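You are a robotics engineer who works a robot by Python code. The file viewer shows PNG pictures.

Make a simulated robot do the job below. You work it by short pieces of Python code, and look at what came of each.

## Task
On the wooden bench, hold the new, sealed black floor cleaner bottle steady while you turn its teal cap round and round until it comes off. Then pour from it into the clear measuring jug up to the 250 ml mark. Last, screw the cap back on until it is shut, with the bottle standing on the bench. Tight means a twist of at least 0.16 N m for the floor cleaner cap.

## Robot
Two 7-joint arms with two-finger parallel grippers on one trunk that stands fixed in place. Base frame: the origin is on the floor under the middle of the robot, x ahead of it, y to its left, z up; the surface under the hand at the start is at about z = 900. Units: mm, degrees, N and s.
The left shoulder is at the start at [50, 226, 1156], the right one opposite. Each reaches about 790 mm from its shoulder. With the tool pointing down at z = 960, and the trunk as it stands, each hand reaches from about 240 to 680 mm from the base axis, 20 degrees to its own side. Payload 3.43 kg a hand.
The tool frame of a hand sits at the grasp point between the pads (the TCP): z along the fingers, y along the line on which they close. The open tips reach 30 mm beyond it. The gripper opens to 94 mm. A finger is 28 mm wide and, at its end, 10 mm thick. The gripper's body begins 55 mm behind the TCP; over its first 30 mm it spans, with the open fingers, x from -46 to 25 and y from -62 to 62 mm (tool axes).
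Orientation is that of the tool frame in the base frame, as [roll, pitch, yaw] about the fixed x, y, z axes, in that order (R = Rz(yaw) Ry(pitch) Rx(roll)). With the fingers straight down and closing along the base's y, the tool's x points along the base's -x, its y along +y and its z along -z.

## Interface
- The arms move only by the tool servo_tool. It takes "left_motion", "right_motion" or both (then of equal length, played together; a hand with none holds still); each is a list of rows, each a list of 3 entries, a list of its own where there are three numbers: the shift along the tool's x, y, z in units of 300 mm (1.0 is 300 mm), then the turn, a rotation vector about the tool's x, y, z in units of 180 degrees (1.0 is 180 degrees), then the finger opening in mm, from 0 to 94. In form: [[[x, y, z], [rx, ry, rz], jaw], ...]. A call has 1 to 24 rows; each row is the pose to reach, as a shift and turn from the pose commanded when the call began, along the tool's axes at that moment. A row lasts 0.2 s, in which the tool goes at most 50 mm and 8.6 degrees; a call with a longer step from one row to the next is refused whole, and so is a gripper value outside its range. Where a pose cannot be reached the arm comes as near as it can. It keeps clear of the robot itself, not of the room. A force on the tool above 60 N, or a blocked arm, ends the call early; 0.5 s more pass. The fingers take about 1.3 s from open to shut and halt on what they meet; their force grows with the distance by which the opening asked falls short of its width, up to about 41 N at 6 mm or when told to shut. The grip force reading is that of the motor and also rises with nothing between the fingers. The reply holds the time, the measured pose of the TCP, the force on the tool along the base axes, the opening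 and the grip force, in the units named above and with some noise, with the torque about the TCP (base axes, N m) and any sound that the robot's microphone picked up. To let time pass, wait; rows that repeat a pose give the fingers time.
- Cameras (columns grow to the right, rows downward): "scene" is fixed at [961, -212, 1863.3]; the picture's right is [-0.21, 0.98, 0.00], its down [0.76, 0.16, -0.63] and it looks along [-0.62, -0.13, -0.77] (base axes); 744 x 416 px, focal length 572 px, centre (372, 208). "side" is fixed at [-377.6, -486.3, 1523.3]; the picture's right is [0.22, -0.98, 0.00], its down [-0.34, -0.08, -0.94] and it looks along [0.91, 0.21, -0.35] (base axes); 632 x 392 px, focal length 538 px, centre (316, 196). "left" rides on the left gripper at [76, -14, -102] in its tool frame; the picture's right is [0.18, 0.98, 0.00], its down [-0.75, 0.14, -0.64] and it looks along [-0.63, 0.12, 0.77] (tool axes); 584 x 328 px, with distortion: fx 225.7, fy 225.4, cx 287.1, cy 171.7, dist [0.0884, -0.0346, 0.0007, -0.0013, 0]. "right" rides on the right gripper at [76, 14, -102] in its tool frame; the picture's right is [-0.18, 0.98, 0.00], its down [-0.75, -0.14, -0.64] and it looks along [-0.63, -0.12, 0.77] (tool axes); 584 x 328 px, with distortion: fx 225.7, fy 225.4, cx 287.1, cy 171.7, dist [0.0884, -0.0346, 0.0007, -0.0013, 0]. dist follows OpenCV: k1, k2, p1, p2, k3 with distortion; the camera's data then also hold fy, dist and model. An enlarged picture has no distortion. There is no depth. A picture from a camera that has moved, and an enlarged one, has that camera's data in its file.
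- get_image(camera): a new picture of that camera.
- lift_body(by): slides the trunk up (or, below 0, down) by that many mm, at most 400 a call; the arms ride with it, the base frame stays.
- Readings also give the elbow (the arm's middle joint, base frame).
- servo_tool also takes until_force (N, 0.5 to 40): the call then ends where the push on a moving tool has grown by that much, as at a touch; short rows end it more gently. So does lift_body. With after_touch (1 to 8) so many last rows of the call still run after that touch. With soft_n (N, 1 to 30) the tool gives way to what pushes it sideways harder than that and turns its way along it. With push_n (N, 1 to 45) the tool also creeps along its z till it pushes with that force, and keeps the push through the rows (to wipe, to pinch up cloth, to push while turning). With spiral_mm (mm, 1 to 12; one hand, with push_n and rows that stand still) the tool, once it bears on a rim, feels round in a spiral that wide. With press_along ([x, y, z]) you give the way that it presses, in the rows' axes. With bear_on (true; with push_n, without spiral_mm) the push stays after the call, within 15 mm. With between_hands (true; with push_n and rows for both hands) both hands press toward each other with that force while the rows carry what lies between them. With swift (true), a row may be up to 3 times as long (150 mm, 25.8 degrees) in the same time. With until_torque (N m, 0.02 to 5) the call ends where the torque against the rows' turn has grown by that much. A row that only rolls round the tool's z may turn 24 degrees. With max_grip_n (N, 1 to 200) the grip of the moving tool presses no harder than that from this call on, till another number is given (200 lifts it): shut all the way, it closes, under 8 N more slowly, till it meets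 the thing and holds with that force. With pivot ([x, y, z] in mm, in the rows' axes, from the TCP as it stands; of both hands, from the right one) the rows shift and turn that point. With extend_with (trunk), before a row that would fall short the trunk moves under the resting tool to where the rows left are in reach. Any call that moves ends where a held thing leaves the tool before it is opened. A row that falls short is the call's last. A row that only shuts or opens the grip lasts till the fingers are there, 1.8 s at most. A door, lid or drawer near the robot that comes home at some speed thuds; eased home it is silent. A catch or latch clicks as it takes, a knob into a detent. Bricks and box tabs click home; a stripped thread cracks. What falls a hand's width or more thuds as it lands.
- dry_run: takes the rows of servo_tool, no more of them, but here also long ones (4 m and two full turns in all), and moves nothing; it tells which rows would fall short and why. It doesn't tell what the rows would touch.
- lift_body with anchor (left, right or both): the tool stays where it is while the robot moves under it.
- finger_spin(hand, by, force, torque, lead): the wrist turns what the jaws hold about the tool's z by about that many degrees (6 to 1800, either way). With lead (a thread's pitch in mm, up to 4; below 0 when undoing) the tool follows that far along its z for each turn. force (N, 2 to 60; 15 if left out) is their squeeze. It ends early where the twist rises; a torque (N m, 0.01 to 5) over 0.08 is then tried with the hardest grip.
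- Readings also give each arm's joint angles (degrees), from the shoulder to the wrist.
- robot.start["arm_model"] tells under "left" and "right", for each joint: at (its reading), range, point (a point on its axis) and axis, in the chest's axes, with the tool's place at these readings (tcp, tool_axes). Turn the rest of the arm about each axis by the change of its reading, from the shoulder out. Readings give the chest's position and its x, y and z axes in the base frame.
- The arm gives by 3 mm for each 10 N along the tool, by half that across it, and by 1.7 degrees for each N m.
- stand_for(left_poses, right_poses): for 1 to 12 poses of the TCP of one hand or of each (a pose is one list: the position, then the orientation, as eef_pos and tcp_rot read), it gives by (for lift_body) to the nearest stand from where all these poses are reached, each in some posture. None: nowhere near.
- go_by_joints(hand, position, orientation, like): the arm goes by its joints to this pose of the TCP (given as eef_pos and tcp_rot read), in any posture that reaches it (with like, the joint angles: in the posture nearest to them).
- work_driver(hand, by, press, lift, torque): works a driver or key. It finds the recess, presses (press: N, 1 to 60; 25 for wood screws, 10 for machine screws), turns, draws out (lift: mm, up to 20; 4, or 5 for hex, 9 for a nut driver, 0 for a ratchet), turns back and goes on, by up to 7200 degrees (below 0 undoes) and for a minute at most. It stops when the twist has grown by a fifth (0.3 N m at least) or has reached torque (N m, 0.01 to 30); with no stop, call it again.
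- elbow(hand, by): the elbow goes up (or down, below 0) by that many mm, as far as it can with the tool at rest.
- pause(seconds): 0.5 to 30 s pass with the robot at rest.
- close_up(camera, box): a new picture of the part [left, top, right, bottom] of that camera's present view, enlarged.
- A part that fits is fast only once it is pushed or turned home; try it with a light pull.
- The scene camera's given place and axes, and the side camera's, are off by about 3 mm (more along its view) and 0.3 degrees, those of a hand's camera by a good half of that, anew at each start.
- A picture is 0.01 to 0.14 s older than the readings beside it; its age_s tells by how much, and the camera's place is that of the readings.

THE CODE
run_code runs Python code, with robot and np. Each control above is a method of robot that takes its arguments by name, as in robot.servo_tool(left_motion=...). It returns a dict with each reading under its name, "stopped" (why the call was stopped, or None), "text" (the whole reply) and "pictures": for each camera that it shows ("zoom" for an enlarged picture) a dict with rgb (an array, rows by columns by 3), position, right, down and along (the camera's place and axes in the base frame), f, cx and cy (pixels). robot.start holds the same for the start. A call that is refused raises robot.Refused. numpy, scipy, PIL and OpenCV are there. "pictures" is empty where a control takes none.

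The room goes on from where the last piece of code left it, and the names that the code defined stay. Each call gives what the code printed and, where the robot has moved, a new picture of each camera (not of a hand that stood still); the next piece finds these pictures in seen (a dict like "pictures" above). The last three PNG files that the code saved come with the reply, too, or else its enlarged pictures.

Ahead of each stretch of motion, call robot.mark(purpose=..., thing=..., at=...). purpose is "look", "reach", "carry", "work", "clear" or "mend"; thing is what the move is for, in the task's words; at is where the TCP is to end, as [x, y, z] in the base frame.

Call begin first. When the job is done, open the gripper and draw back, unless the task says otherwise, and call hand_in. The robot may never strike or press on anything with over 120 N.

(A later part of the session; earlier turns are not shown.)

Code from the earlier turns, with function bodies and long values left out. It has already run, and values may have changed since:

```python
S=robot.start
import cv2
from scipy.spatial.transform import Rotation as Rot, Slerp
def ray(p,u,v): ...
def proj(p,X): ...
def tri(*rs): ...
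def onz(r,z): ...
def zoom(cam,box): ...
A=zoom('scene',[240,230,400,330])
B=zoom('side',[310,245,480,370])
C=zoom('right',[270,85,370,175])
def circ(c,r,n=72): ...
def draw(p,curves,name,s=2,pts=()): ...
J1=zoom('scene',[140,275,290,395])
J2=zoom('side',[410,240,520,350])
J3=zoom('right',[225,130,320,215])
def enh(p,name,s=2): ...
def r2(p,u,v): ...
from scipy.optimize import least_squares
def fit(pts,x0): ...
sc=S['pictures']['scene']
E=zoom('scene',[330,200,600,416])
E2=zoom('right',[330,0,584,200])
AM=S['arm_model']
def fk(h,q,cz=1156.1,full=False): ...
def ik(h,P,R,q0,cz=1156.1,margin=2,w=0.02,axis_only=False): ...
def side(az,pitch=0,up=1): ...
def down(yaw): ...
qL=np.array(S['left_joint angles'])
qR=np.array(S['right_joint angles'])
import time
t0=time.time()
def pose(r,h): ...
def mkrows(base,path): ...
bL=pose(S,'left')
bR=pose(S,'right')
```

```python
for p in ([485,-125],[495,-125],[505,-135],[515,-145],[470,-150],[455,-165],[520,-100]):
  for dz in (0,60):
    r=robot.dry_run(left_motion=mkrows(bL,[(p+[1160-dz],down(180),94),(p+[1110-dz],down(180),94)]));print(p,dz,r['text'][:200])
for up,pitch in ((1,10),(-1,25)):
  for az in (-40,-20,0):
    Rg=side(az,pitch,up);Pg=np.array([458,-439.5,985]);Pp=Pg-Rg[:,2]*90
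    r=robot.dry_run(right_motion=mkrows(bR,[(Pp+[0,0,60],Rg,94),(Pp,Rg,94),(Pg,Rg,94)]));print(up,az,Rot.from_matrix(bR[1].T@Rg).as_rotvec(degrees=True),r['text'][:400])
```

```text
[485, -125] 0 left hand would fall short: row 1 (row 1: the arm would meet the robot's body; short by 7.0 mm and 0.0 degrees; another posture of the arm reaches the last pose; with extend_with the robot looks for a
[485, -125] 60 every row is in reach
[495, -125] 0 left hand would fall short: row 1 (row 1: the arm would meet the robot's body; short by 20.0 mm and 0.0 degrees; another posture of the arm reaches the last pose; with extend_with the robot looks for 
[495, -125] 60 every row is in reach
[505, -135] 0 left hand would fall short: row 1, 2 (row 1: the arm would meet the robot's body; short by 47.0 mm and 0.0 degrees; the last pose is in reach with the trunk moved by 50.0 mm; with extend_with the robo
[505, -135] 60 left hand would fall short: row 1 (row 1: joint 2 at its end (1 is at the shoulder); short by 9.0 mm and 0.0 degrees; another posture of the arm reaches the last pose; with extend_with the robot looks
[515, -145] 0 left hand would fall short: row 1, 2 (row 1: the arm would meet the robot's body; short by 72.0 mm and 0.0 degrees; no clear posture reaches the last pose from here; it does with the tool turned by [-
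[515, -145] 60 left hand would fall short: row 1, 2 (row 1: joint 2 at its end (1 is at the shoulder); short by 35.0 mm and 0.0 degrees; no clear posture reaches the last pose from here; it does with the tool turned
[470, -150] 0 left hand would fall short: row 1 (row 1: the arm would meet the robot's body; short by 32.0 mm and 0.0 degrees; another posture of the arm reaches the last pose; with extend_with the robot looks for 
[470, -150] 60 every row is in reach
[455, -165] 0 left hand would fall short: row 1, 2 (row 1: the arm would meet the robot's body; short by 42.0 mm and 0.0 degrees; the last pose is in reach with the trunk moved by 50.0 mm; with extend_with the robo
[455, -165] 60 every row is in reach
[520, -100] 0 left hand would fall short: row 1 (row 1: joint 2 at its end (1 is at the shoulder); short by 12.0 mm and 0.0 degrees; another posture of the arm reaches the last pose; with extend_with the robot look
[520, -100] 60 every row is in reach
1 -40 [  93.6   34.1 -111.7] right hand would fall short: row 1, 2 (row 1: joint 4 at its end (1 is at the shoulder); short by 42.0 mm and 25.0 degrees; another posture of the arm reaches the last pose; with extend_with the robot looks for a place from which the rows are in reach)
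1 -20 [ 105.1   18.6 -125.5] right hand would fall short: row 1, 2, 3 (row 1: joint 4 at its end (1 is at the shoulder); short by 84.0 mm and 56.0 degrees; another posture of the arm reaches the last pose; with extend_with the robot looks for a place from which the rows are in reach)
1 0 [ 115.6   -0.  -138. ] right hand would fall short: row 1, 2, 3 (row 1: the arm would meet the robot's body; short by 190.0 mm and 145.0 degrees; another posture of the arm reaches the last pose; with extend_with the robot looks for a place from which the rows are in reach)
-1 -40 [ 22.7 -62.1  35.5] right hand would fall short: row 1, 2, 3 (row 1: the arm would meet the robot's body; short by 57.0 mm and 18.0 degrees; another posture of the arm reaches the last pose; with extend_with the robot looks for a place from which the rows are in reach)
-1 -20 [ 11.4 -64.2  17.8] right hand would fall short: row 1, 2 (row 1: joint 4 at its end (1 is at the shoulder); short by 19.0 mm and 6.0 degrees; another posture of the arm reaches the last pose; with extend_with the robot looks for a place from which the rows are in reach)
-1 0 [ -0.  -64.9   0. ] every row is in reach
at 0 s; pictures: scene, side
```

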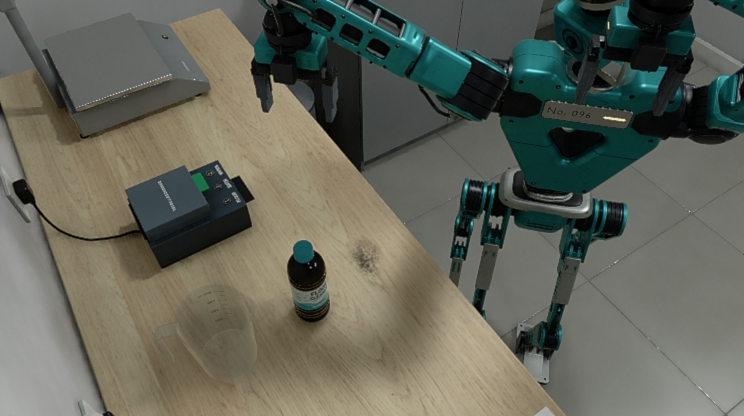

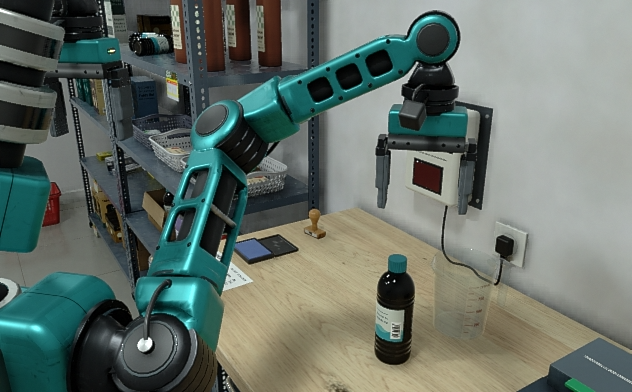

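```python
def interp(a,b,n):
    s=Slerp([0,1],Rot.from_matrix([a[1],b[1]]))
    return [(a[0]+(b[0]-a[0])*t,s(t).as_matrix()) for t in np.linspace(0,1,n+1)[1:]]
def axrot(ax,deg): ax=np.array(ax,float);return Rot.from_rotvec(ax/np.linalg.norm(ax)*np.radians(deg)).as_matrix()
B0=np.array([458,-439.5]);Q=np.array([475,-143.]);JC=np.array([579.5,-557.3])
DZ=75
def seq(up,pitch,azg,azq,azp,via=None):
    Rg=side(azg,pitch,up);Pg=np.r_[B0,985];Pp=Pg-Rg[:,2]*90
    L=[]
    if via: L+=via
    L+=[(Pp+[0,0,40],Rg),(Pg,Rg),(np.r_[Q,985],side(azq,pitch,up))]
    a=np.array([np.cos(np.radians(azp)),np.sin(np.radians(azp)),0]);l=np.cross([0,0,1],a)
    Rp=side(azp,pitch,up)
    L+=[(np.r_[JC,1020]+l*140,Rp),(np.r_[JC,1060]+l*135,axrot(a,55)@Rp),(np.r_[JC,1100]+l*135,axrot(a,100)@Rp)]
    return L
def sim(h,q,start,L,cz,n=8):
    cur=start
    for w in L:
        worst=0
        for P,R in interp(cur,w,n):
            q,e,er=ik(h,P,R,q,cz);worst=max(worst,e)
        cur=w;f=fk(h,q,cz,True)
        print('  ',w[0],q,'elbow',f[2][3],round(worst,1))
st=(bR[0]+[0,0,DZ],bR[1])
for up,pitch,via in ((-1,25,None),(1,10,[(np.array([370,-450,1200.]),side(-15,50,1)@axrot([0,0,1],90))]),(1,10,[(np.array([370,-450,1200.]),side(-15,50,1)@axrot([0,0,1],-90))])):
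    L=seq(up,pitch,-15,20,0,via)
    print(up,pitch);sim('right',qR,st,L,1156+DZ)
    print(robot.dry_run(right_motion=mkrows(st,[(P,R,94) for P,R in L]))['text'])
```

```text
-1 25
   [ 379.2 -418.4 1063. ] [110.7 -12.4 129.4 141.2 162.   90.6  47.8] elbow [ 335.  -176.6 1325. ] 4.6
   [ 458.  -439.5  985. ] [111.    4.3 145.  118.5 162.   73.9  32.7] elbow [ 337.7 -260.7 1323.8] 3.0
   [ 475. -143.  985.] [102.3 -21.  145.  113.8 145.8  97.3  36.1] elbow [ 334.4 -128.4 1276.1] 56.9
   [ 579.5 -417.3 1020. ] [103.4  -8.2 131.9  97.1 155.   66.6  54.7] elbow [ 347.5 -198.2 1288. ] 41.6
   [ 579.5 -422.3 1060. ] [108.5   9.3 137.9  87.3 135.7  84.  101.3] elbow [ 336.6 -289.  1311.5] 0.0
   [ 579.5 -422.3 1100. ] [107.8  15.5 143.   83.2 140.3  97.3 138.9] elbow [ 330.4 -319.1 1304.4] 0.0
right hand would fall short: row 2, 3, 4 (row 2: joint 3, 5 at its end (1 is at the shoulder); short by 19.0 mm and 0.0 degrees; another posture of the arm reaches the last pose; with extend_with the robot looks for a place from which the rows are in reach)
1 10
   [ 370. -450. 1200.] [103.8 -20.7  76.3 127.3 108.7  97.8   0.8] elbow [ 331.4 -137.6 1304.9] 0.0
   [ 372.4 -416.6 1040.6] [-59.4  59.8  27.4 137.3 146.1  43.4  95.6] elbow [ -66.1 -493.5 1141.9] 23.0
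   [ 458.  -439.5  985. ] [-23.1  63.9  -4.6 115.6 143.8  39.9  99.5] elbow [  15.1 -498.6 1098.9] 0.0
   [ 475. -143.  985.] [ 10.9  44.6 -43.5 121.2 153.6  34.6  67.3] elbow [ 106.7 -430.  1011.9] 0.0
   [ 579.5 -417.3 1020. ] [ 19.2  64.1 -32.6  95.8 162.   19.   85.4] elbow [ 112.5 -495.1 1102.3] 0.0
   [ 579.5 -422.3 1060. ] [ 17.   66.7 -25.9  94.3 162.    5.8 141.1] elbow [ 104.5 -502.  1113.6] 0.0
   [ 579.5 -422.3 1100. ] [  9.7  54.2  -7.6  93.9 162.   -0.8 170. ] elbow [  99.6 -471.2 1057. ] 4.9
right hand would fall short: row 2, 3, 4, 5 (row 2: joint 4 at its end (1 is at the shoulder); short by 94.0 mm and 58.0 degrees; another posture of the arm reaches the last pose; with extend_with the robot looks for a place from which the rows are in reach)
1 10
   [ 370. -450. 1200.] [152.  -14.1 117.9 128.5  90.2  50.9 170. ] elbow [ 198.5 -169.5 1490.4] 2.4
   [ 372.4 -416.6 1040.6] [157.3  69.5 145.  137.3 139.5  75.2 141.3] elbow [ 101.8 -515.1 1312.6] 0.3
   [ 458.  -439.5  985. ] [168.   91.9 145.  116.5 129.3  52.8 135.1] elbow [  61.4 -529.7 1206.7] 26.5
   [ 475. -143.  985.] [168.  145.  145.  125.2 120.1  32.8  78.9] elbow [  12.7 -391.3  977.8] 69.3
   [ 579.5 -417.3 1020. ] [168.   78.9 145.  111.3 105.9  42.4 165.4] elbow [  75.6 -526.8 1273.6] 132.3
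   [ 579.5 -422.3 1060. ] [168.   84.2 145.  122.  124.3  54.2 170. ] elbow [  69.8 -529.9 1246.3] 149.4
   [ 579.5 -422.3 1100. ] [168.  100.4 145.  131.6 125.5  67.6 170. ] elbow [  52.1 -523.2 1162.9] 199.3
right hand would fall short: row 1, 2, 4 (row 1: the arm would meet the robot's body; short by 7.0 mm and 5.0 degrees; another posture of the arm reaches the last pose; with extend_with the robot looks for a place from which the rows are in reach)
at 0 s; pictures: scene, side
```

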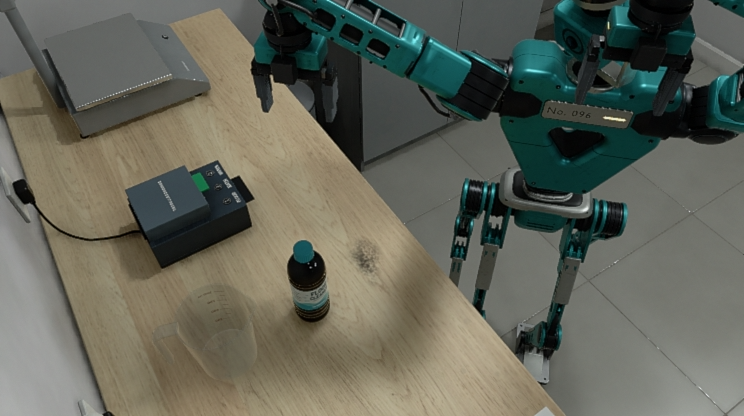

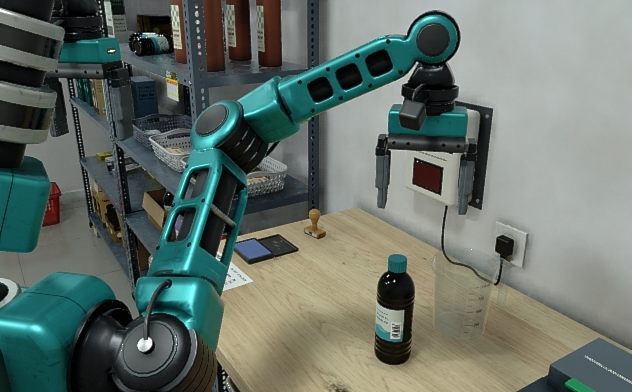

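```python
cz=1156+DZ
for P0,R0 in ((np.array([390,-400,1190.]),side(-25,15,1)),(np.array([375,-400,1100.]),side(-25,15,1))):
  for like in ([10,45,0,135,-30,-60,-80],[30,70,-20,135,-60,-50,-70]):
    q,e,er=ik('right',P0,R0,np.array(like,float),cz);print('via',q,e,fk('right',q,cz,True)[2][3])
    for t in np.linspace(0,1,9):
        f=fk('right',qR+(q-qR)*t,cz,True);print('      ',f[0],'wr',f[2][5],'el',f[2][3])
    L=seq(1,12,-25,20,0);sim('right',q,(P0,R0),L,cz)
```

```text
via [  -7.2   66.    25.3  142.    25.6  -82.  -124.5] 28.202580995007565 [  53.3 -507.5 1114.1]
       [ 308.4 -476.7 1359. ] wr [ 308.6 -476.6 1549. ] el [ 293.3 -215.5 1413.4]
       [ 228.6 -585.8 1298.3] wr [ 301.4 -526.6 1463.5] el [ 332.8 -262.2 1337.3]
       [ 125.8 -642.6 1324.1] wr [ 270.5 -550.  1405.3] el [ 342.3 -307.9 1253.4]
       [  76.1 -639.9 1419.2] wr [ 237.1 -548.3 1376.9] el [ 321.5 -351.5 1174.4]
       [ 120.8 -590.9 1517.8] wr [ 218.  -525.5 1368.2] el [ 275.8 -392.1 1111.9]
       [ 239.5 -522.  1548.3] wr [ 218.9 -487.  1362.7] el [ 214.4 -428.7 1073.9]
       [ 365.9 -460.4 1480.3] wr [ 234.  -439.3 1345.2] el [ 149.3 -460.6 1063.7]
       [ 433.5 -423.4 1340.9] wr [ 249.5 -388.9 1308.5] el [  92.3 -487.  1079.4]
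       [ 414.3 -413.9 1193.1] wr [ 250.6 -341.3 1256.5] el [  53.3 -507.5 1114.1]
   [ 378.2 -402.3 1043.7] [ -31.8   34.1   15.   140.8  -19.7  -51.9 -123.8] elbow [ -64.9 -401.3 1009.7] 33.3
   [ 458.  -439.5  985. ] [ -16.2   35.4    6.6  117.7  -22.7  -41.9 -120.2] elbow [   0.2 -404.5  989.1] 0.0
   [ 475. -143.  985.] [   2.6   35.6  -30.6  121.9  -11.1  -32.9 -136.6] elbow [  78.2 -394.8  979. ] 0.0
   [ 579.5 -417.3 1020. ] [  12.8   57.4  -19.    96.2    6.7  -19.4 -127. ] elbow [ 105.6 -478.8 1070.2] 0.0
   [ 579.5 -422.3 1060. ] [ 14.8  64.5 -20.6  93.6  40.1  -4.9 -99.1] elbow [ 102.9 -497.7 1103.4] 0.0
   [ 579.5 -422.3 1100. ] [ 15.4  66.1 -20.5  93.6  61.5   4.1 -74.9] elbow [ 102.3 -501.4 1111.2] 0.0
via [ 33.8 106.5 -33.4 142.   26.7 -64.1 -88. ] 28.1739866072221 [  21.5 -520.9 1303.1]
       [ 308.4 -476.7 1359. ] wr [ 308.6 -476.6 1549. ] el [ 293.3 -215.5 1413.4]
       [ 177.5 -591.7 1338.1] wr [ 242.9 -533.3 1506.7] el [ 317.5 -287.4 1362.5]
       [  31.8 -610.9 1403.5] wr [ 182.3 -538.2 1493.8] el [ 315.6 -355.1 1305.1]
       [ -31.1 -536.9 1530.7] wr [ 153.4 -504.1 1499.5] el [ 287.7 -415.1 1252.8]
       [  39.5 -417.1 1639.2] wr [ 165.3 -450.9 1500.8] el [ 238.8 -464.6 1215.8]
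       [ 208.2 -317.1 1647.8] wr [ 205.8 -398.1 1476. ] el [ 177.3 -501.3 1201.4]
       [ 377.9 -284.4 1534.4] wr [ 248.8 -360.2 1417.5] el [ 113.6 -523.6 1212.8]
       [ 456.8 -326.7 1352.3] wr [ 268.1 -342.6 1336.4] el [  58.6 -530.3 1248.6]
       [ 414.3 -413.9 1193.1] wr [ 250.5 -341.4 1256.5] el [  21.5 -520.9 1303.1]
   [ 378.2 -402.3 1043.7] [  59.8   92.3 -102.4  140.8  -27.4  -77.4  -65.4] elbow [  53.9 -530.8 1223.6] 33.3
   [ 458.  -439.5  985. ] [  63.7   80.1 -105.8  117.6  -26.8  -68.   -58.4] elbow [ 111.1 -522.4 1194.6] 0.0
   [ 475. -143.  985.] [  61.9   55.2 -103.2  121.9  -34.8  -53.4  -73.4] elbow [ 214.6 -464.8 1137.7] 0.0
   [ 579.5 -417.3 1020. ] [  74.4   73.2 -103.4   96.2  -36.2  -28.6  -53.3] elbow [ 151.2 -511.6 1197.9] 0.0
   [ 579.5 -422.3 1060. ] [ 59.6  77.1 -81.5  93.6 -69.2 -15.7  28.3] elbow [ 126.4 -518.2 1189.4] 0.0
   [ 579.5 -422.3 1100. ] [ 57.4  78.  -77.3  93.6 -85.9 -21.3  88.3] elbow [ 121.6 -519.5 1190.2] 0.0
via [ -33.    53.4   20.5  142.    -9.4  -59.9 -113. ] 27.757342943147325 [ -30.1 -474.6 1073.7]
       [ 308.4 -476.7 1359. ] wr [ 308.6 -476.6 1549. ] el [ 293.3 -215.5 1413.4]
       [ 229.2 -567.7 1295.8] wr [ 321.2 -516.4 1454. ] el [ 339.1 -253.8 1321.6]
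       [ 142.5 -608.  1324.6] wr [ 307.1 -533.5 1383.6] el [ 347.  -291.4 1220.4]
       [ 125.2 -598.4 1409.8] wr [ 287.5 -529.5 1339. ] el [ 317.  -327.8 1126.1]
       [ 197.9 -555.8 1474.9] wr [ 276.6 -507.6 1308.8] el [ 256.  -362.5 1053.1]
       [ 317.4 -503.1 1460.5] wr [ 275.9 -472.5 1277.6] el [ 176.4 -395.  1011.3]
       [ 415.  -458.2 1361.2] wr [ 275.9 -429.3 1235.1] el [  93.  -424.7 1004.1]
       [ 443.2 -428.7 1218.8] wr [ 262.5 -383.4 1181.9] el [  20.5 -451.4 1027.9]
       [ 396.  -413.5 1087.9] wr [ 225.9 -339.7 1129.4] el [ -30.1 -474.6 1073.7]
   [ 378.2 -402.3 1043.7] [ -32.9   37.4   14.3  140.8  -21.1  -53.1 -119.7] elbow [ -63.4 -414.9 1020.4] 23.9
   [ 458.  -439.5  985. ] [ -16.7   39.3    4.4  117.7  -24.4  -43.5 -114.8] elbow [   1.8 -420.2 1001.1] 0.0
   [ 475. -143.  985.] [   3.7   37.1  -32.4  121.9  -12.9  -33.2 -133.3] elbow [  82.8 -401.2  983.9] 0.0
   [ 579.5 -417.3 1020. ] [  13.4   58.4  -20.5   96.2    4.6  -19.3 -123.8] elbow [ 106.4 -481.4 1074.6] 0.0
   [ 579.5 -422.3 1060. ] [ 15.   64.8 -21.1  93.6  37.5  -4.7 -96.3] elbow [ 103.  -498.3 1104.7] 0.0
   [ 579.5 -422.3 1100. ] [ 15.2  65.8 -19.9  93.6  58.9   3.8 -72.6] elbow [ 102.1 -500.8 1109.8] 0.0
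via [ 25.5  99.4 -57.9 142.  -16.4 -70.2 -66.2] 27.729154718433325 [  45.3 -529.  1265.1]
       [ 308.4 -476.7 1359. ] wr [ 308.6 -476.6 1549. ] el [ 293.3 -215.5 1413.4]
       [ 162.  -579.8 1359.9] wr [ 248.  -519.3 1518.2] el [ 320.4 -282.2 1358.8]
       [  33.7 -565.6 1457.8] wr [ 206.1 -508.3 1513.7] el [ 322.2 -345.  1297.6]
       [  31.8 -459.6 1589.5] wr [ 206.2 -461.7 1514.1] el [ 298.7 -401.4 1240.9]
       [ 167.8 -335.5 1649.1] wr [ 245.5 -403.5 1489.6] el [ 254.4 -449.6 1198.7]
       [ 353.5 -261.8 1577.1] wr [ 296.3 -355.3 1421.9] el [ 196.8 -487.8 1178.2]
       [ 478.8 -265.1 1403. ] wr [ 321.7 -330.  1318.2] el [ 135.8 -514.6 1183.4]
       [ 487.6 -328.4 1213.1] wr [ 297.7 -328.  1208.5] el [  82.  -528.7 1213.9]
       [ 396.  -413.5 1087.9] wr [ 225.9 -339.7 1129.5] el [  45.3 -529.  1265.1]
   [ 378.2 -402.3 1043.7] [ 46.7  92.2 -89.4 140.8 -27.4 -77.6 -64.9] elbow [  55.8 -530.8 1225.6] 23.9
   [ 458.  -439.5  985. ] [ 51.   80.4 -91.9 117.6 -27.2 -67.  -60.6] elbow [ 103.8 -522.7 1186.3] 0.0
   [ 475. -143.  985.] [ 55.9  55.8 -96.2 121.9 -34.4 -51.3 -77.1] elbow [ 203.6 -466.5 1124.1] 0.0
   [ 579.5 -417.3 1020. ] [ 66.   73.5 -93.1  96.2 -34.4 -27.1 -57.7] elbow [ 145.5 -512.1 1187.2] 0.0
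   [ 579.5 -422.3 1060. ] [ 46.2  76.2 -65.4  93.6 -67.3 -12.6  23.3] elbow [ 120.7 -517.1 1174.5] 0.0
   [ 579.5 -422.3 1100. ] [ 42.7  76.7 -59.6  93.6 -88.7 -17.7  87.8] elbow [ 116.  -518.1 1174. ] 0.0
at 0 s; pictures: none, as the robot has not moved
```

```python
rc=S['pictures']['right']
print('box corner',tri(ray(sc,218,160),ray(rc,88,-12)), tri(ray(sc,247,203),ray(rc,209,42)), tri(ray(sc,208,205),ray(rc,172,88)),tri(ray(sc,144,232),ray(rc,153,141)))
res=[]
for az in (0,10,20,30):
 for zz in (1040,1100,1160):
  R0=side(az,12,1);P0=np.r_[B0,985]-R0[:,2]*110;P0[2]=zz
  for like in ([10,30,20,120,-30,-40,-120],[10,50,0,125,-30,-40,-100],[40,70,-40,125,-40,-40,-70],[30,20,50,120,0,30,-130]):
    q,e,er=ik('right',P0,R0,np.array(like,float),cz)
    F=[fk('right',qR+(q-qR)*t,cz,True) for t in np.linspace(0,1,21)]
    T=np.array([f[0] for f in F]);d=P0-T[0];s=np.clip((T-T[0])@d/(d@d),0,1)
    dev=np.linalg.norm(T-T[0]-s[:,None]*d,axis=1).max()
    db=min(np.linalg.norm(t+f[1][:,2]*30-np.r_[B0,min(t[2],1100)]) for t,f in zip(T,F))
    print(az,zz,q,round(e),'el',F[-1][2][3],'dev',round(dev),'len',round(np.linalg.norm(np.diff(T,axis=0),axis=1).sum()),'db',round(db),'elz',round(min(f[2][3][2] for f in F)))
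```

```text
box corner (array([ 200.4, -716.6,  989.4]), [5.6, 5.6]) (array([ 289.2, -608.3,  969.7]), [8.8, 8.8]) (array([ 335.1, -674.8, 1004.3]), [0.0, 0.0]) (array([ 423.5, -764.1, 1005. ]), [1.7, 1.7])
0 1040 [ -64.    45.7   43.1  130.8    3.9   -7.4 -124.5] 0 el [-125.5 -453.6 1129.3] dev 228 len 864 db 60 elz 970
0 1040 [ -64.    45.7   43.1  130.8    3.7   -7.4 -124.3] 0 el [-125.5 -453.6 1129.3] dev 228 len 864 db 60 elz 970
0 1040 [ 23.8 112.3 -80.2 130.8 -69.  -49.1 -25.1] 0 el [  13.7 -515.  1321.1] dev 354 len 1586 db 35 elz 1190
0 1040 [ -11.7    0.5   56.   130.8 -114.    65.2  -43.3] 0 el [  -0.6 -245.5  931.4] dev 128 len 654 db 58 elz 927
0 1100 [ -64.    44.4   55.9  136.6   45.7  -16.3 -158.6] 0 el [-129.8 -451.  1131. ] dev 280 len 931 db 78 elz 969
0 1100 [ -64.    44.5   55.9  136.6   45.6  -16.3 -158.5] 0 el [-129.7 -451.  1131. ] dev 280 len 931 db 78 elz 969
0 1100 [ 37.7 122.2 -81.6 136.5 -65.1 -36.9 -24.7] 0 el [ -36.7 -494.  1347.7] dev 385 len 1541 db 47 elz 1218
0 1100 [  -5.4    6.5   58.7  136.5 -117.5   74.7  -31.3] 0 el [  32.1 -278.1  931.5] dev 148 len 633 db 72 elz 931
0 1160 [ -53.5   43.3   65.5  139.7   64.   -33.2 -170. ] 0 el [-112.8 -448.2 1100.4] dev 312 len 970 db 95 elz 971
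0 1160 [ -53.5   43.3   65.5  139.7   64.   -33.2 -170. ] 0 el [-112.8 -448.2 1100.4] dev 312 len 970 db 95 elz 971
0 1160 [ 61.9 128.9 -83.3 139.6 -43.4 -15.9 -43.4] 0 el [-103.9 -475.2 1315.7] dev 421 len 1486 db 95 elz 1243
0 1160 [   0.    17.1   59.4  139.6 -118.2   82.1  -18.2] 0 el [  60.  -332.2  945.7] dev 167 len 616 db 95 elz 946
10 1040 [ -64.    48.8   43.7  125.3   49.6   -0.7 -170. ] 11 el [-114.5 -464.  1134.8] dev 257 len 907 db 64 elz 976
10 1040 [ -64.    48.8   43.7  125.3   49.6   -0.7 -170. ] 11 el [-114.5 -464.  1134.8] dev 257 len 907 db 64 elz 976
10 1040 [ 15.2 114.4 -74.5 121.6 -89.7 -48.7  -4.1] 0 el [  26.7 -511.  1336.7] dev 335 len 1557 db 22 elz 1183
10 1040 [-64.   47.5  47.8 121.5 -41.8  12.6 -77.1] 0 el [-119.  -460.4 1133.7] dev 202 len 785 db 66 elz 974
10 1100 [ -64.    47.2   56.2  132.4   57.6  -13.3 -170. ] 12 el [-119.9 -460.6 1135.8] dev 291 len 956 db 69 elz 973
10 1100 [ -64.    47.2   56.2  132.4   57.6  -13.3 -170. ] 12 el [-119.9 -460.6 1135.8] dev 291 len 956 db 69 elz 973
10 1100 [ 20.  124.9 -72.5 126.8 -91.  -44.    3.6] 0 el [   1.3 -486.5 1381.7] dev 353 len 1509 db 34 elz 1201
10 1100 [-27.9  27.4  56.3 126.8 -93.4  53.7 -33.7] 0 el [ -63.  -381.3  994.4] dev 161 len 630 db 75 elz 954
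10 1160 [ -64.    48.6   70.   135.7   68.6  -24.4 -170. ] 12 el [-114.9 -466.9 1143.1] dev 333 len 1042 db 88 elz 976
10 1160 [ -64.    48.6   70.   135.7   68.6  -24.4 -170. ] 12 el [-114.9 -466.9 1143.1] dev 333 len 1042 db 88 elz 976
10 1160 [ 22.3 135.4 -67.8 129.5 -93.8 -40.6  15.2] 0 el [ -20.3 -452.8 1422.1] dev 367 len 1454 db 87 elz 1215
10 1160 [-20.5  32.7  61.8 129.5 -96.   63.6 -22.3] 0 el [ -27.4 -405.3  997. ] dev 177 len 607 db 95 elz 968
20 1040 [-60.3  50.9  49.2 110.8 -32.7  29.6 -86. ] 0 el [ -99.9 -471.8 1130.5] dev 203 len 765 db 70 elz 981
20 1040 [-57.9  49.6  48.8 110.8 -37.   30.8 -82.6] 0 el [-100.3 -467.4 1121.1] dev 198 len 752 db 70 elz 980
20 1040 [   2.3  115.   -65.3  110.8 -105.4  -55.4   12.6] 0 el [  53.7 -509.6 1342.9] dev 308 len 1506 db 33 elz 1168
20 1040 [-51.8  46.   48.2 110.8 -47.2  34.6 -74.9] 0 el [ -99.5 -455.2 1096.5] dev 186 len 722 db 69 elz 976
20 1100 [ -64.    50.7   54.7  128.7   57.    -9.3 -170. ] 26 el [-106.8 -471.8 1141.8] dev 291 len 969 db 57 elz 979
20 1100 [ -64.    50.7   54.7  128.7   57.    -9.3 -170. ] 26 el [-106.8 -471.8 1141.8] dev 291 len 969 db 57 elz 979
20 1100 [   4.5  125.8  -64.8  115.7 -104.9  -56.1   19.3] 0 el [  45.6 -483.3 1394.4] dev 325 len 1470 db 42 elz 1185
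20 1100 [-60.2  49.8  60.3 115.6 -46.4  33.4 -65.5] 0 el [-103.8 -469.8 1131.5] dev 213 len 729 db 78 elz 980
20 1160 [ -64.    51.6   69.3  132.8   69.1  -22.8 -170. ] 25 el [-103.6 -476.1 1148.3] dev 334 len 1058 db 80 elz 980
20 1160 [ -64.    51.6   69.3  132.8   69.1  -22.8 -170. ] 25 el [-103.6 -476.1 1148.3] dev 334 len 1058 db 80 elz 980
20 1160 [   6.5  136.3  -63.7  118.1 -105.7  -57.2   28.3] 0 el [  34.9 -449.1 1438.1] dev 341 len 1429 db 91 elz 1198
20 1160 [-61.   51.5  71.5 118.1 -52.7  37.6 -50.7] 0 el [ -99.5 -476.1 1141.1] dev 232 len 721 db 95 elz 982
30 1040 [-50.7  54.4  46.7  98.8 -34.1  47.1 -86.5] 0 el [ -69.3 -481.9 1116. ] dev 193 len 728 db 72 elz 993
30 1040 [-49.3  53.6  46.6  98.8 -36.   47.8 -85.2] 0 el [ -69.  -479.6 1110.6] dev 190 len 721 db 72 elz 992
30 1040 [  -9.9  114.   -55.5   98.8 -117.1  -63.8   24.5] 0 el [  79.5 -510.7 1335.8] dev 284 len 1434 db 53 elz 1152
30 1040 [-49.1  53.5  46.6  98.8 -36.2  47.8 -85. ] 0 el [ -69.  -479.3 1110.1] dev 189 len 720 db 72 elz 992
30 1100 [ -64.    54.7   51.6  123.9   54.8   -2.  -170. ] 38 el [ -91.1 -483.4 1148.5] dev 287 len 974 db 46 elz 986
30 1100 [-50.5  53.9  57.1 103.4 -42.1  50.1 -72. ] 0 el [ -70.8 -481.9 1117.5] dev 207 len 701 db 78 elz 993
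30 1100 [  -7.1  124.7  -58.1  103.4 -114.3  -67.    29. ] 0 el [  79.9 -485.9 1387.4] dev 304 len 1413 db 60 elz 1170
30 1100 [-49.4  53.5  56.8 103.4 -43.2  50.7 -71.2] 0 el [ -70.  -480.6 1113.8] dev 205 len 696 db 78 elz 992
30 1160 [ -64.    54.6   67.8  129.7   68.8  -20.  -170. ] 37 el [ -91.5 -484.8 1153.7] dev 334 len 1071 db 72 elz 986
30 1160 [ -64.    54.6   67.8  129.7   68.8  -20.  -170. ] 37 el [ -91.5 -484.8 1153.7] dev 334 len 1071 db 72 elz 986
30 1160 [ 74.  118.2 -87.7 105.8   1.1  41.6 -96.8] 0 el [ -71.  -503.7 1266.4] dev 375 len 1317 db 95 elz 1242
30 1160 [-44.8  54.5  64.7 105.8 -50.6  56.1 -57. ] 0 el [ -57.9 -484.4 1110.4] dev 216 len 675 db 95 elz 998
at 0 s; pictures: none, as the robot has not moved
```

```python
G1=zoom('side',[340,0,520,220]);G2=zoom('scene',[220,0,380,130])
def box(x0,x1,y0,y1,z0,z1,n=4):
    return np.array(np.meshgrid(np.linspace(x0,x1,n),np.linspace(y0,y1,n),np.linspace(z0,z1,n))).reshape(3,-1).T
def gpts(w,cy=14):
    return np.vstack([box(-14,14,w/2,w/2+18,-55,30),box(-14,14,-w/2-18,-w/2,-55,30),box(-46,25,-62,62,-110,-55,6),box(25,95,cy-18,cy+18,-125,-85),box(-40,40,-40,40,-230,-110)])
draw(G1,[],'A.png',pts=bR[0]+gpts(94)@bR[1].T);draw(G2,[],'B.png',pts=bR[0]+gpts(94)@bR[1].T)
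for az,zz,dd,like in ((10,1080,125,[-28,27,56,127,-93,54,-34]),(10,1040,125,[-28,27,56,127,-93,54,-34]),(5,1060,125,[-28,27,56,127,-93,54,-34]),(5,1060,125,[-35,32,45,130,-75,35,-55])):
    R0=side(az,12,1);P0=np.r_[B0,980]-R0[:,2]*dd;P0[2]=zz
    q,e,er=ik('right',P0,R0,np.array(like,float),1234)
    print(P0,q,e)
    for t in np.linspace(0,1,11):
        f=fk('right',qR+(q-qR)*t,1234,True);G=f[0]+gpts(94)@f[1].T
        db=np.hypot(np.maximum(np.linalg.norm(G[:,:2]-B0,axis=1)-34,0),np.maximum(G[:,2]-1100,0)).min()
        print('    ',f[0],'el',f[2][3],'bottle',round(db),'minz',round(G[:,2].min()))
```

```text
[ 337.6 -460.7 1080. ] [-29.5  23.   56.9 125.7 -90.5  54.2 -40.6] 0.0011608539694926208
     [ 308.4 -476.7 1362. ] el [ 293.3 -215.5 1416.4] bottle 253 minz 1332
     [ 259.2 -501.2 1298.6] el [ 333.2 -230.5 1345.1] bottle 236 minz 1266
     [ 203.4 -508.  1278.5] el [ 352.  -245.5 1265.7] bottle 230 minz 1244
     [ 167.4 -500.3 1293.5] el [ 348.2 -260.5 1184.4] bottle 184 minz 1238
     [ 166.6 -483.6 1322.5] el [ 322.4 -275.4 1107.7] bottle 126 minz 1182
     [ 200.6 -464.3 1341.3] el [ 277.  -290.1 1041.6] bottle 116 minz 1135
     [ 255.1 -448.3 1332.4] el [ 215.7 -304.7  991.1] bottle 148 minz 1107
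     [ 309.4 -439.9 1290.7] el [ 143.9 -319.   959.7] bottle 125 minz 1077
     [ 345.4 -440.5 1224.2] el [  67.4 -333.2  949.4] bottle 88 minz 1063
     [ 354.2 -448.7 1148.7] el [  -7.5 -347.1  960.4] bottle 40 minz 1067
     [ 337.6 -460.7 1080. ] el [ -75.2 -360.6  991. ] bottle 68 minz 1046
[ 337.6 -460.7 1040. ] [-29.   18.8  53.5 121.9 -89.4  53.  -49.4] 0.0023692215921545683
     [ 308.4 -476.7 1362. ] el [ 293.3 -215.5 1416.4] bottle 253 minz 1332
     [ 262.2 -500.6 1301.8] el [ 333.1 -228.2 1345.4] bottle 237 minz 1268
     [ 210.7 -507.9 1283.2] el [ 352.1 -240.9 1266.4] bottle 230 minz 1248
     [ 179.4 -501.4 1297.4] el [ 349.1 -253.6 1185.3] bottle 183 minz 1240
     [ 182.4 -485.8 1323.6] el [ 324.2 -266.2 1108.4] bottle 118 minz 1180
     [ 218.9 -467.1 1338. ] el [ 279.7 -278.8 1041.5] bottle 92 minz 1127
     [ 274.4 -450.8 1323.3] el [ 219.2 -291.2  989.5] bottle 119 minz 1095
     [ 327.9 -441.3 1274.6] el [ 147.5 -303.5  956.1] bottle 97 minz 1055
     [ 360.8 -440.6 1200.1] el [  70.2 -315.6  943.7] bottle 61 minz 1032
     [ 363.6 -448.1 1116.2] el [  -6.5 -327.6  952.5] bottle 26 minz 1030
     [ 337.6 -460.7 1040. ] el [ -76.9 -339.4  981.3] bottle 68 minz 1006
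[ 336.2 -450.2 1060. ] [-30.8  17.7  53.3 129.1 -98.2  49.  -38.4] 0.0007362068865613906
     [ 308.4 -476.7 1362. ] el [ 293.3 -215.5 1416.4] bottle 253 minz 1332
     [ 257.4 -499.9 1301.3] el [ 333.4 -227.7 1344.6] bottle 239 minz 1267
     [ 202.3 -504.4 1285.8] el [ 352.4 -239.8 1264.6] bottle 232 minz 1253
     [ 170.9 -493.8 1304.8] el [ 348.8 -252.  1182.6] bottle 181 minz 1248
     [ 177.7 -474.2 1334.4] el [ 323.  -264.1 1105. ] bottle 120 minz 1183
     [ 219.5 -452.7 1348.8] el [ 277.2 -276.1 1037.7] bottle 105 minz 1136
     [ 278.7 -435.8 1331.1] el [ 215.1 -288.   985.9] bottle 134 minz 1101
     [ 332.3 -427.7 1279.2] el [ 141.9 -299.8  953.3] bottle 107 minz 1067
     [ 362.4 -429.3 1204.8] el [  63.3 -311.4  942. ] bottle 61 minz 1049
     [ 362.  -438.4 1126.2] el [ -14.4 -322.9  952.5] bottle 27 minz 1047
     [ 336.2 -450.2 1060. ] el [ -85.4 -334.3  983.5] bottle 68 minz 1026
[ 336.2 -450.2 1060. ] [-43.4  27.   50.4 129.1 -93.1  33.7 -36.1] 0.005122849307904122
     [ 308.4 -476.7 1362. ] el [ 293.3 -215.5 1416.4] bottle 253 minz 1332
     [ 254.6 -508.7 1296.6] el [ 335.7 -232.5 1338.4] bottle 237 minz 1261
     [ 194.8 -519.5 1282.2] el [ 352.8 -249.6 1251.4] bottle 227 minz 1253
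     [ 162.  -512.8 1306.5] el [ 343.2 -266.5 1163.6] bottle 169 minz 1245
     [ 172.6 -495.4 1340.9] el [ 308.1 -283.3 1083.3] bottle 121 minz 1173
     [ 220.8 -475.4 1355.7] el [ 251.2 -299.8 1017.9] bottle 124 minz 1134
     [ 284.4 -459.4 1333.9] el [ 178.4 -316.2  973. ] bottle 153 minz 1100
     [ 338.  -450.9 1276.9] el [  96.9 -332.2  952.4] bottle 112 minz 1072
     [ 364.7 -449.6 1200.2] el [  14.6 -347.9  957.1] bottle 58 minz 1055
     [ 361.5 -451.5 1123.3] el [ -60.7 -363.2  985.4] bottle 37 minz 1047
     [ 336.2 -450.2 1060. ] el [-122.2 -378.  1033.7] bottle 68 minz 1026
at 0 s; pictures: A.png, B.png
```

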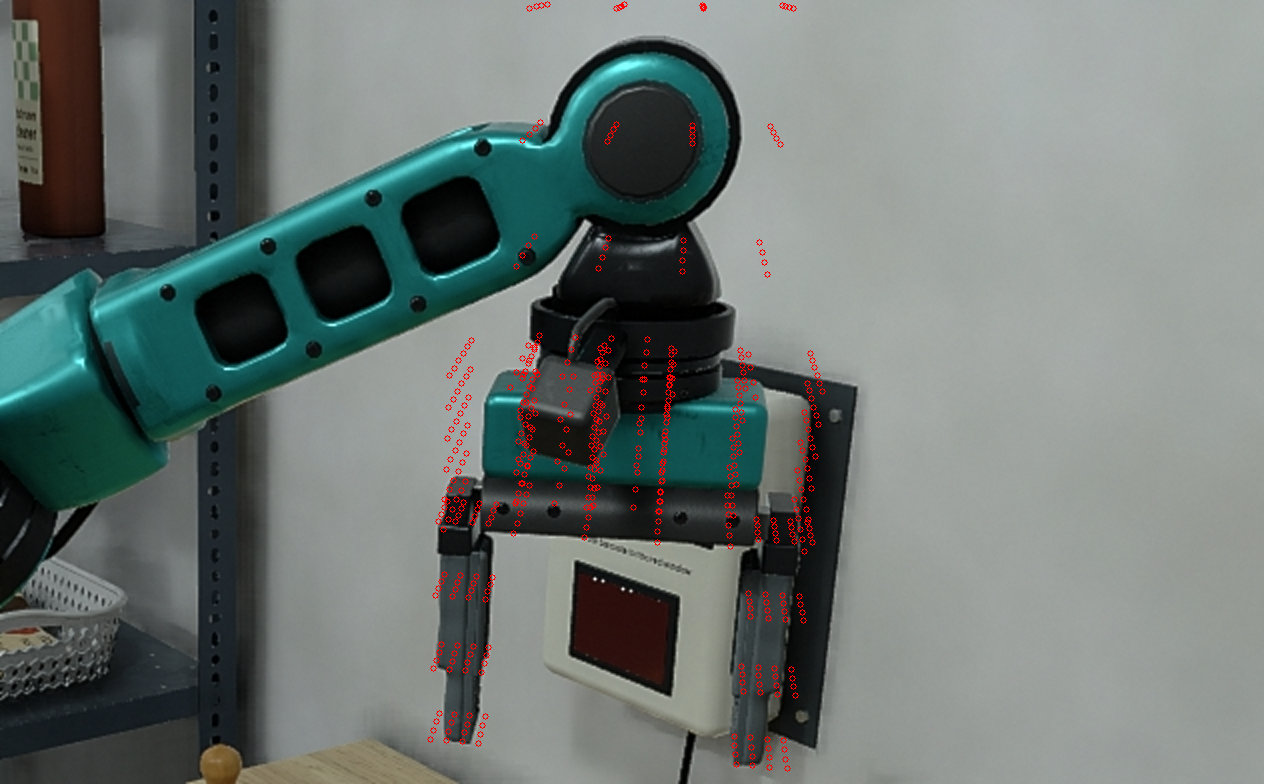

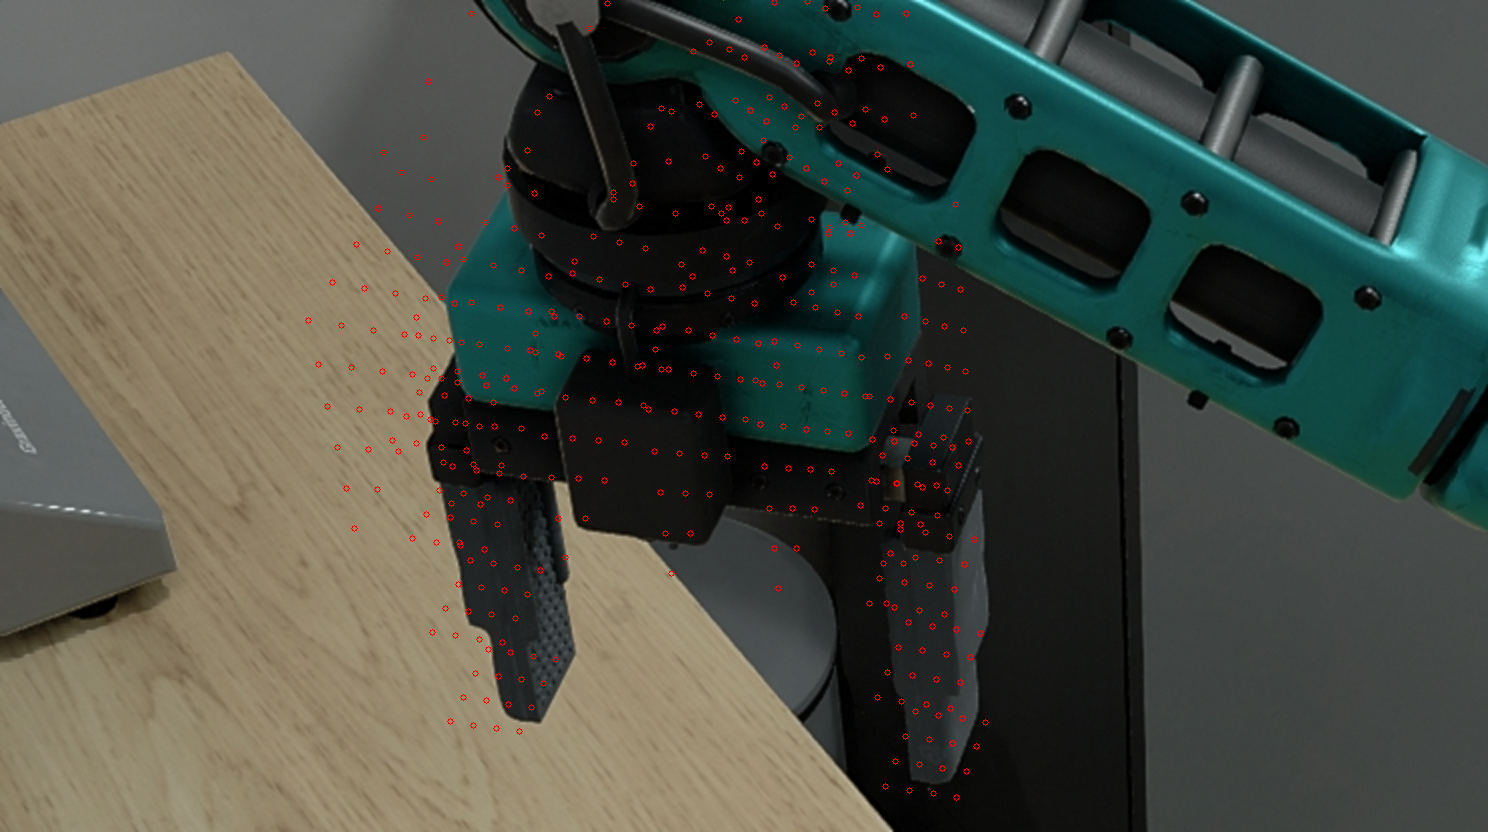

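```python
def eul(R): return [float(a) for a in Rot.from_matrix(R).as_euler('xyz',degrees=True)]
def fl(v): return [round(float(a),1) for a in v]
Rg=side(10,12,1);Pg=np.r_[B0,980.];P0=Pg-Rg[:,2]*125;P0[2]=1080
robot.mark(purpose='reach',thing='floor cleaner bottle',at=fl(Pg))
r=robot.lift_body(by=78);print(r['text'])
r=robot.go_by_joints(hand='right',position=fl(P0),orientation=eul(Rg),like=[-29.5,23,56.9,125.7,-90.5,54.2,-40.6]);print(r['text'])
last=r
```

```text
clock: 1.5
left_eef_pos: [283.3, -10.1, 1441.4]
left_tcp_rot: [-179.9, 0.1, -179.9]
left_contact_force: [-0.7, 0.2, 0.2]
left_torque: [0.04, 0.02, 0.0]
left_grip_width: 94.1
left_gripper_force: 0.0
left_joint angles: [148.8, 6.5, -88.8, 68.4, -34.4, 114.3, -104.5]
left_elbow: [204.8, 240.8, 1494.9]
right_eef_pos: [309.3, -476.1, 1361.3]
right_tcp_rot: [-179.9, 0.1, -179.9]
right_contact_force: [-0.3, -0.3, -0.7]
right_torque: [0.02, 0.01, -0.01]
right_grip_width: 94.0
right_gripper_force: 0.0
right_joint angles: [125.4, -5.6, 69.4, 81.2, 55.1, 115.0, 89.7]
right_elbow: [294.0, -213.4, 1414.5]
trunk travel left (down, up): [-262.0, 5.0]
chest position: [0.3, 0.9, 1233.5]
chest axes: [[1.0, 0.0, -0.0003], [0.0, 1.0, 0.0001], [0.0003, -0.0001, 1.0]]
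clock: 7.7
left_eef_pos: [283.6, -11.3, 1440.4]
left_tcp_rot: [-179.8, 0.1, -179.9]
left_contact_force: [0.1, -0.4, -0.5]
left_torque: [-0.03, -0.02, 0.01]
left_grip_width: 94.1
left_gripper_force: 0.1
left_joint angles: [148.9, 6.5, -88.8, 68.3, -34.4, 114.3, -104.5]
left_elbow: [204.8, 240.8, 1494.9]
right_eef_pos: [336.6, -461.6, 1079.7]
right_tcp_rot: [179.9, -78.1, 10.2]
right_contact_force: [0.8, -0.1, 0.1]
right_torque: [0.02, -0.03, -0.01]
right_grip_width: 94.0
right_gripper_force: 0.1
right_joint angles: [-51.0, 35.8, 55.0, 125.4, -75.2, 31.1, -45.6]
right_elbow: [-124.9, -418.9, 1075.0]
trunk travel left (down, up): [-262.0, 5.0]
chest position: [0.1, 1.0, 1233.6]
chest axes: [[1.0, 0.0, 0.0], [0.0, 1.0, 0.0], [0.0, 0.0, 1.0]]
at 8 s; pictures: scene, right, left, side
```

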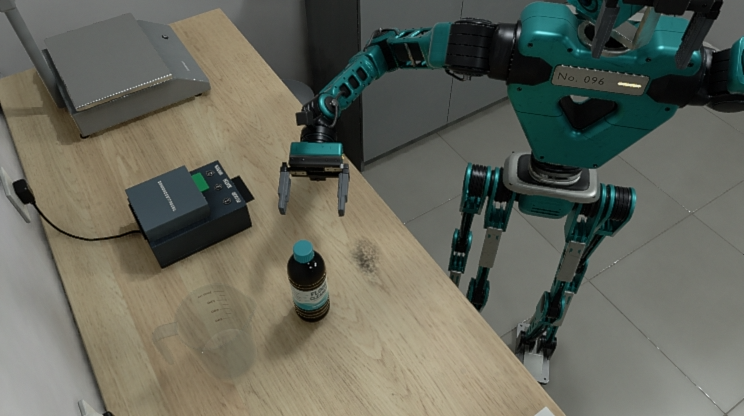

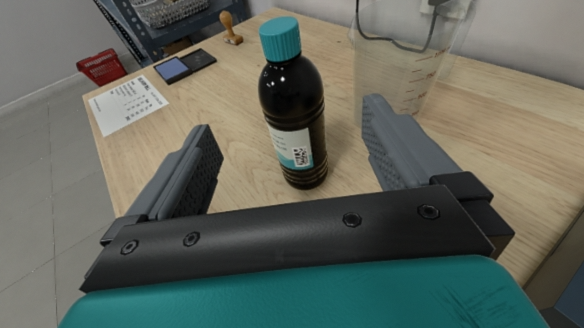

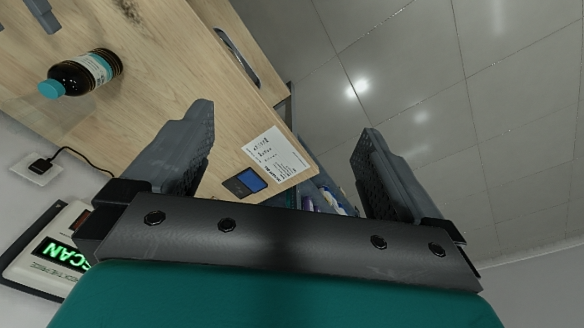

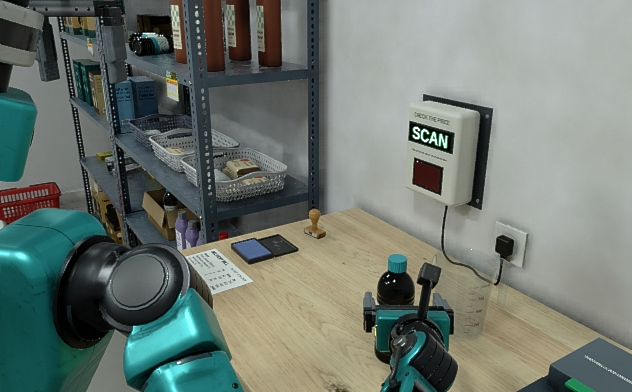

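```python
H=zoom('right',[200,0,480,200])
x,y=B0
draw(H,[circ([x,y,1100.5],16.3),circ([x,y,1081],16.3),circ([x,y,1040],33.5),circ([x,y,980],33.5),circ([x,y,912],33.5),circ([x,y,900],30),circ([*JC,1047],60),circ([*JC,939],52)],'A.png')
bR=pose(last,'right');bL=pose(last,'left')
for azq,azp in ((10,0),(25,10),(25,-10)):
    L=seq(1,12,10,azq,azp)
    print(robot.dry_run(right_motion=mkrows(bR,[(P,R,94) for P,R in L+L[::-1][1:4]]))['text'])
for p in ([475,-143],[485,-140],[465,-160],[450,-175],[490,-145]):
    print(p,robot.dry_run(left_motion=mkrows(bL,[(p+[1190],down(180),94),(p+[1108],down(180),94),(p+[1108],down(220),94),(p+[1108],down(100),94),(p+[1108],down(0),94)]))['text'][:250])
```

```text
every row is in reach
every row is in reach
every row is in reach
[475, -143] left hand would fall short: row 4, 5 (row 4: joint 7 at its end (1 is at the shoulder); short by 0.0 mm and 23.0 degrees; another posture of the arm reaches the last pose; with extend_with the robot looks for a place from which the rows are in reach)
[485, -140] left hand would fall short: row 4, 5 (row 4: joint 7 at its end (1 is at the shoulder); short by 0.0 mm and 25.0 degrees; another posture of the arm reaches the last pose; with extend_with the robot looks for a place from which the rows are in reach)
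[465, -160] left hand would fall short: row 1, 4, 5 (row 1: the arm would meet the robot's body; short by 16.0 mm and 0.0 degrees; another posture of the arm reaches the last pose; with extend_with the robot looks for a place from which the rows are in reach)
[450, -175] left hand would fall short: row 1, 2, 4, 5 (row 1: the arm would meet the robot's body; short by 31.0 mm and 0.0 degrees; another posture of the arm reaches the last pose; with extend_with the robot looks for a place from which the rows are in reach)
[490, -145] left hand would fall short: row 1, 4, 5 (row 1: joint 2 at its end (1 is at the shoulder); short by 9.0 mm and 0.0 degrees; another posture of the arm reaches the last pose; with extend_with the robot looks for a place from which the rows are in reac
at 8 s; pictures: scene, side, A.png
```

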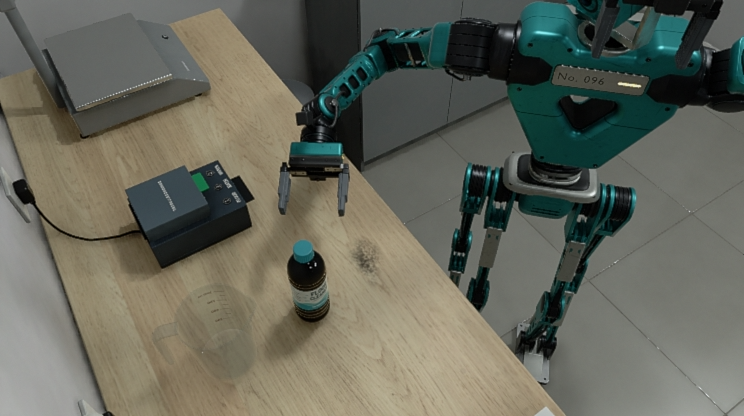

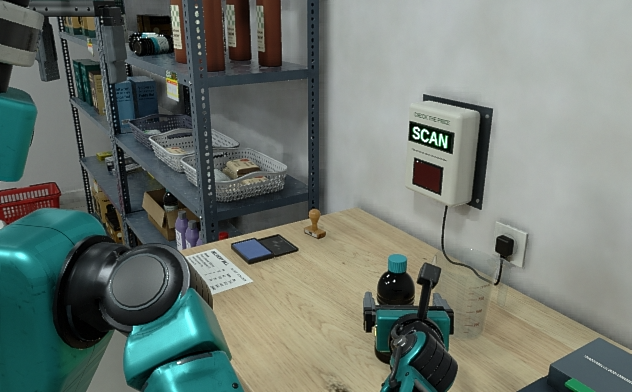

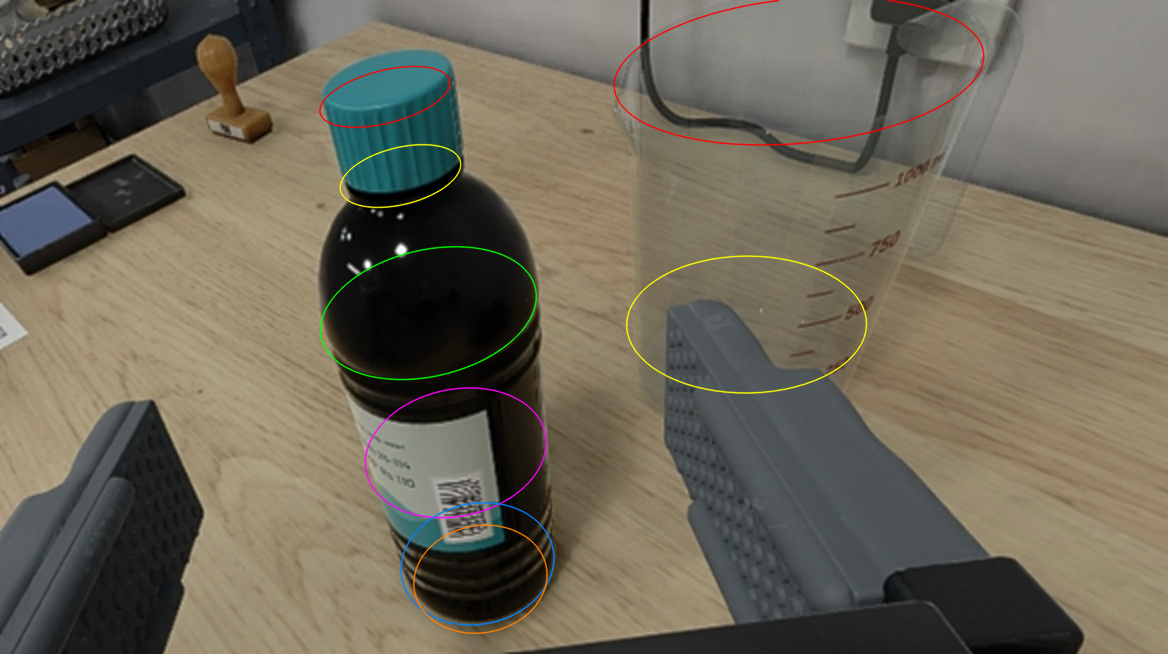

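```python
HL=zoom('left',[20,30,160,120])
def capmask(p):
    hsv=cv2.cvtColor(p['rgb'],cv2.COLOR_RGB2HSV);return (hsv[...,0]>82)&(hsv[...,0]<102)&(hsv[...,1]>120)&(hsv[...,2]>35)
rs=[ray(A,301.5,75),ray(B,324.5,41),ray(C,316,275),r2(H,387,79)]
print(tri(*rs),tri(rs[2],rs[3]),tri(rs[0],rs[3]))
print({a:b for a,b in H.items() if a!='rgb'}, bR[0]+bR[1]@[76,14,-102])
print('1000',tri(r2(J1,805,112),r2(J2,663,341),r2(J3,503,318),r2(H,835,197)),tri(r2(J3,503,318),r2(H,835,197)))
draw(HL,[circ([x,y,1100.5],16.3),circ([x,y,1081],16.3),circ([x,y,1040],33.5),circ([x,y,980],33.5),circ([x,y,912],33.5),circ([x,y,900],30)],'A.png')
G1=zoom('side',[340,240,480,392]);G2=zoom('scene',[250,130,380,230])
tips=np.array([[0,s*47,30] for s in(1,-1)]+[[0,s*57,30] for s in(1,-1)]+[[14,s*47,0] for s in(1,-1)]+[[76,14,-102]])
draw(G1,[],'B.png',pts=bR[0]+tips@bR[1].T);draw(G2,[],'C.png',pts=bR[0]+tips@bR[1].T)
```

```text
(array([ 458.1, -439.3, 1101.5]), [3.4, 0.5, 1.9, 2.7]) (array([ 454.2, -441.6, 1105.1]), [0.4, 0.4]) (array([ 459.9, -438. , 1102.7]), [2.6, 2.6])
{'position': array([ 257.6, -489.5, 1175. ]), 'right': array([ 0.1, -1. , -0.2]), 'down': array([-0.8,  0. , -0.6]), 'along': array([ 0.6,  0.2, -0.8]), 'f': 381.1, 'cx': 207.9, 'cy': 279.6, 'age_s': 0.039} [ 256.2 -490.1 1175.1]
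1000 (array([ 521.1, -567.4, 1024.7]), [3.0, 0.8, 1.9, 2.2]) (array([ 516.4, -567. , 1029.8]), [0.7, 0.7])
at 8 s; pictures: A.png, B.png, C.png
```

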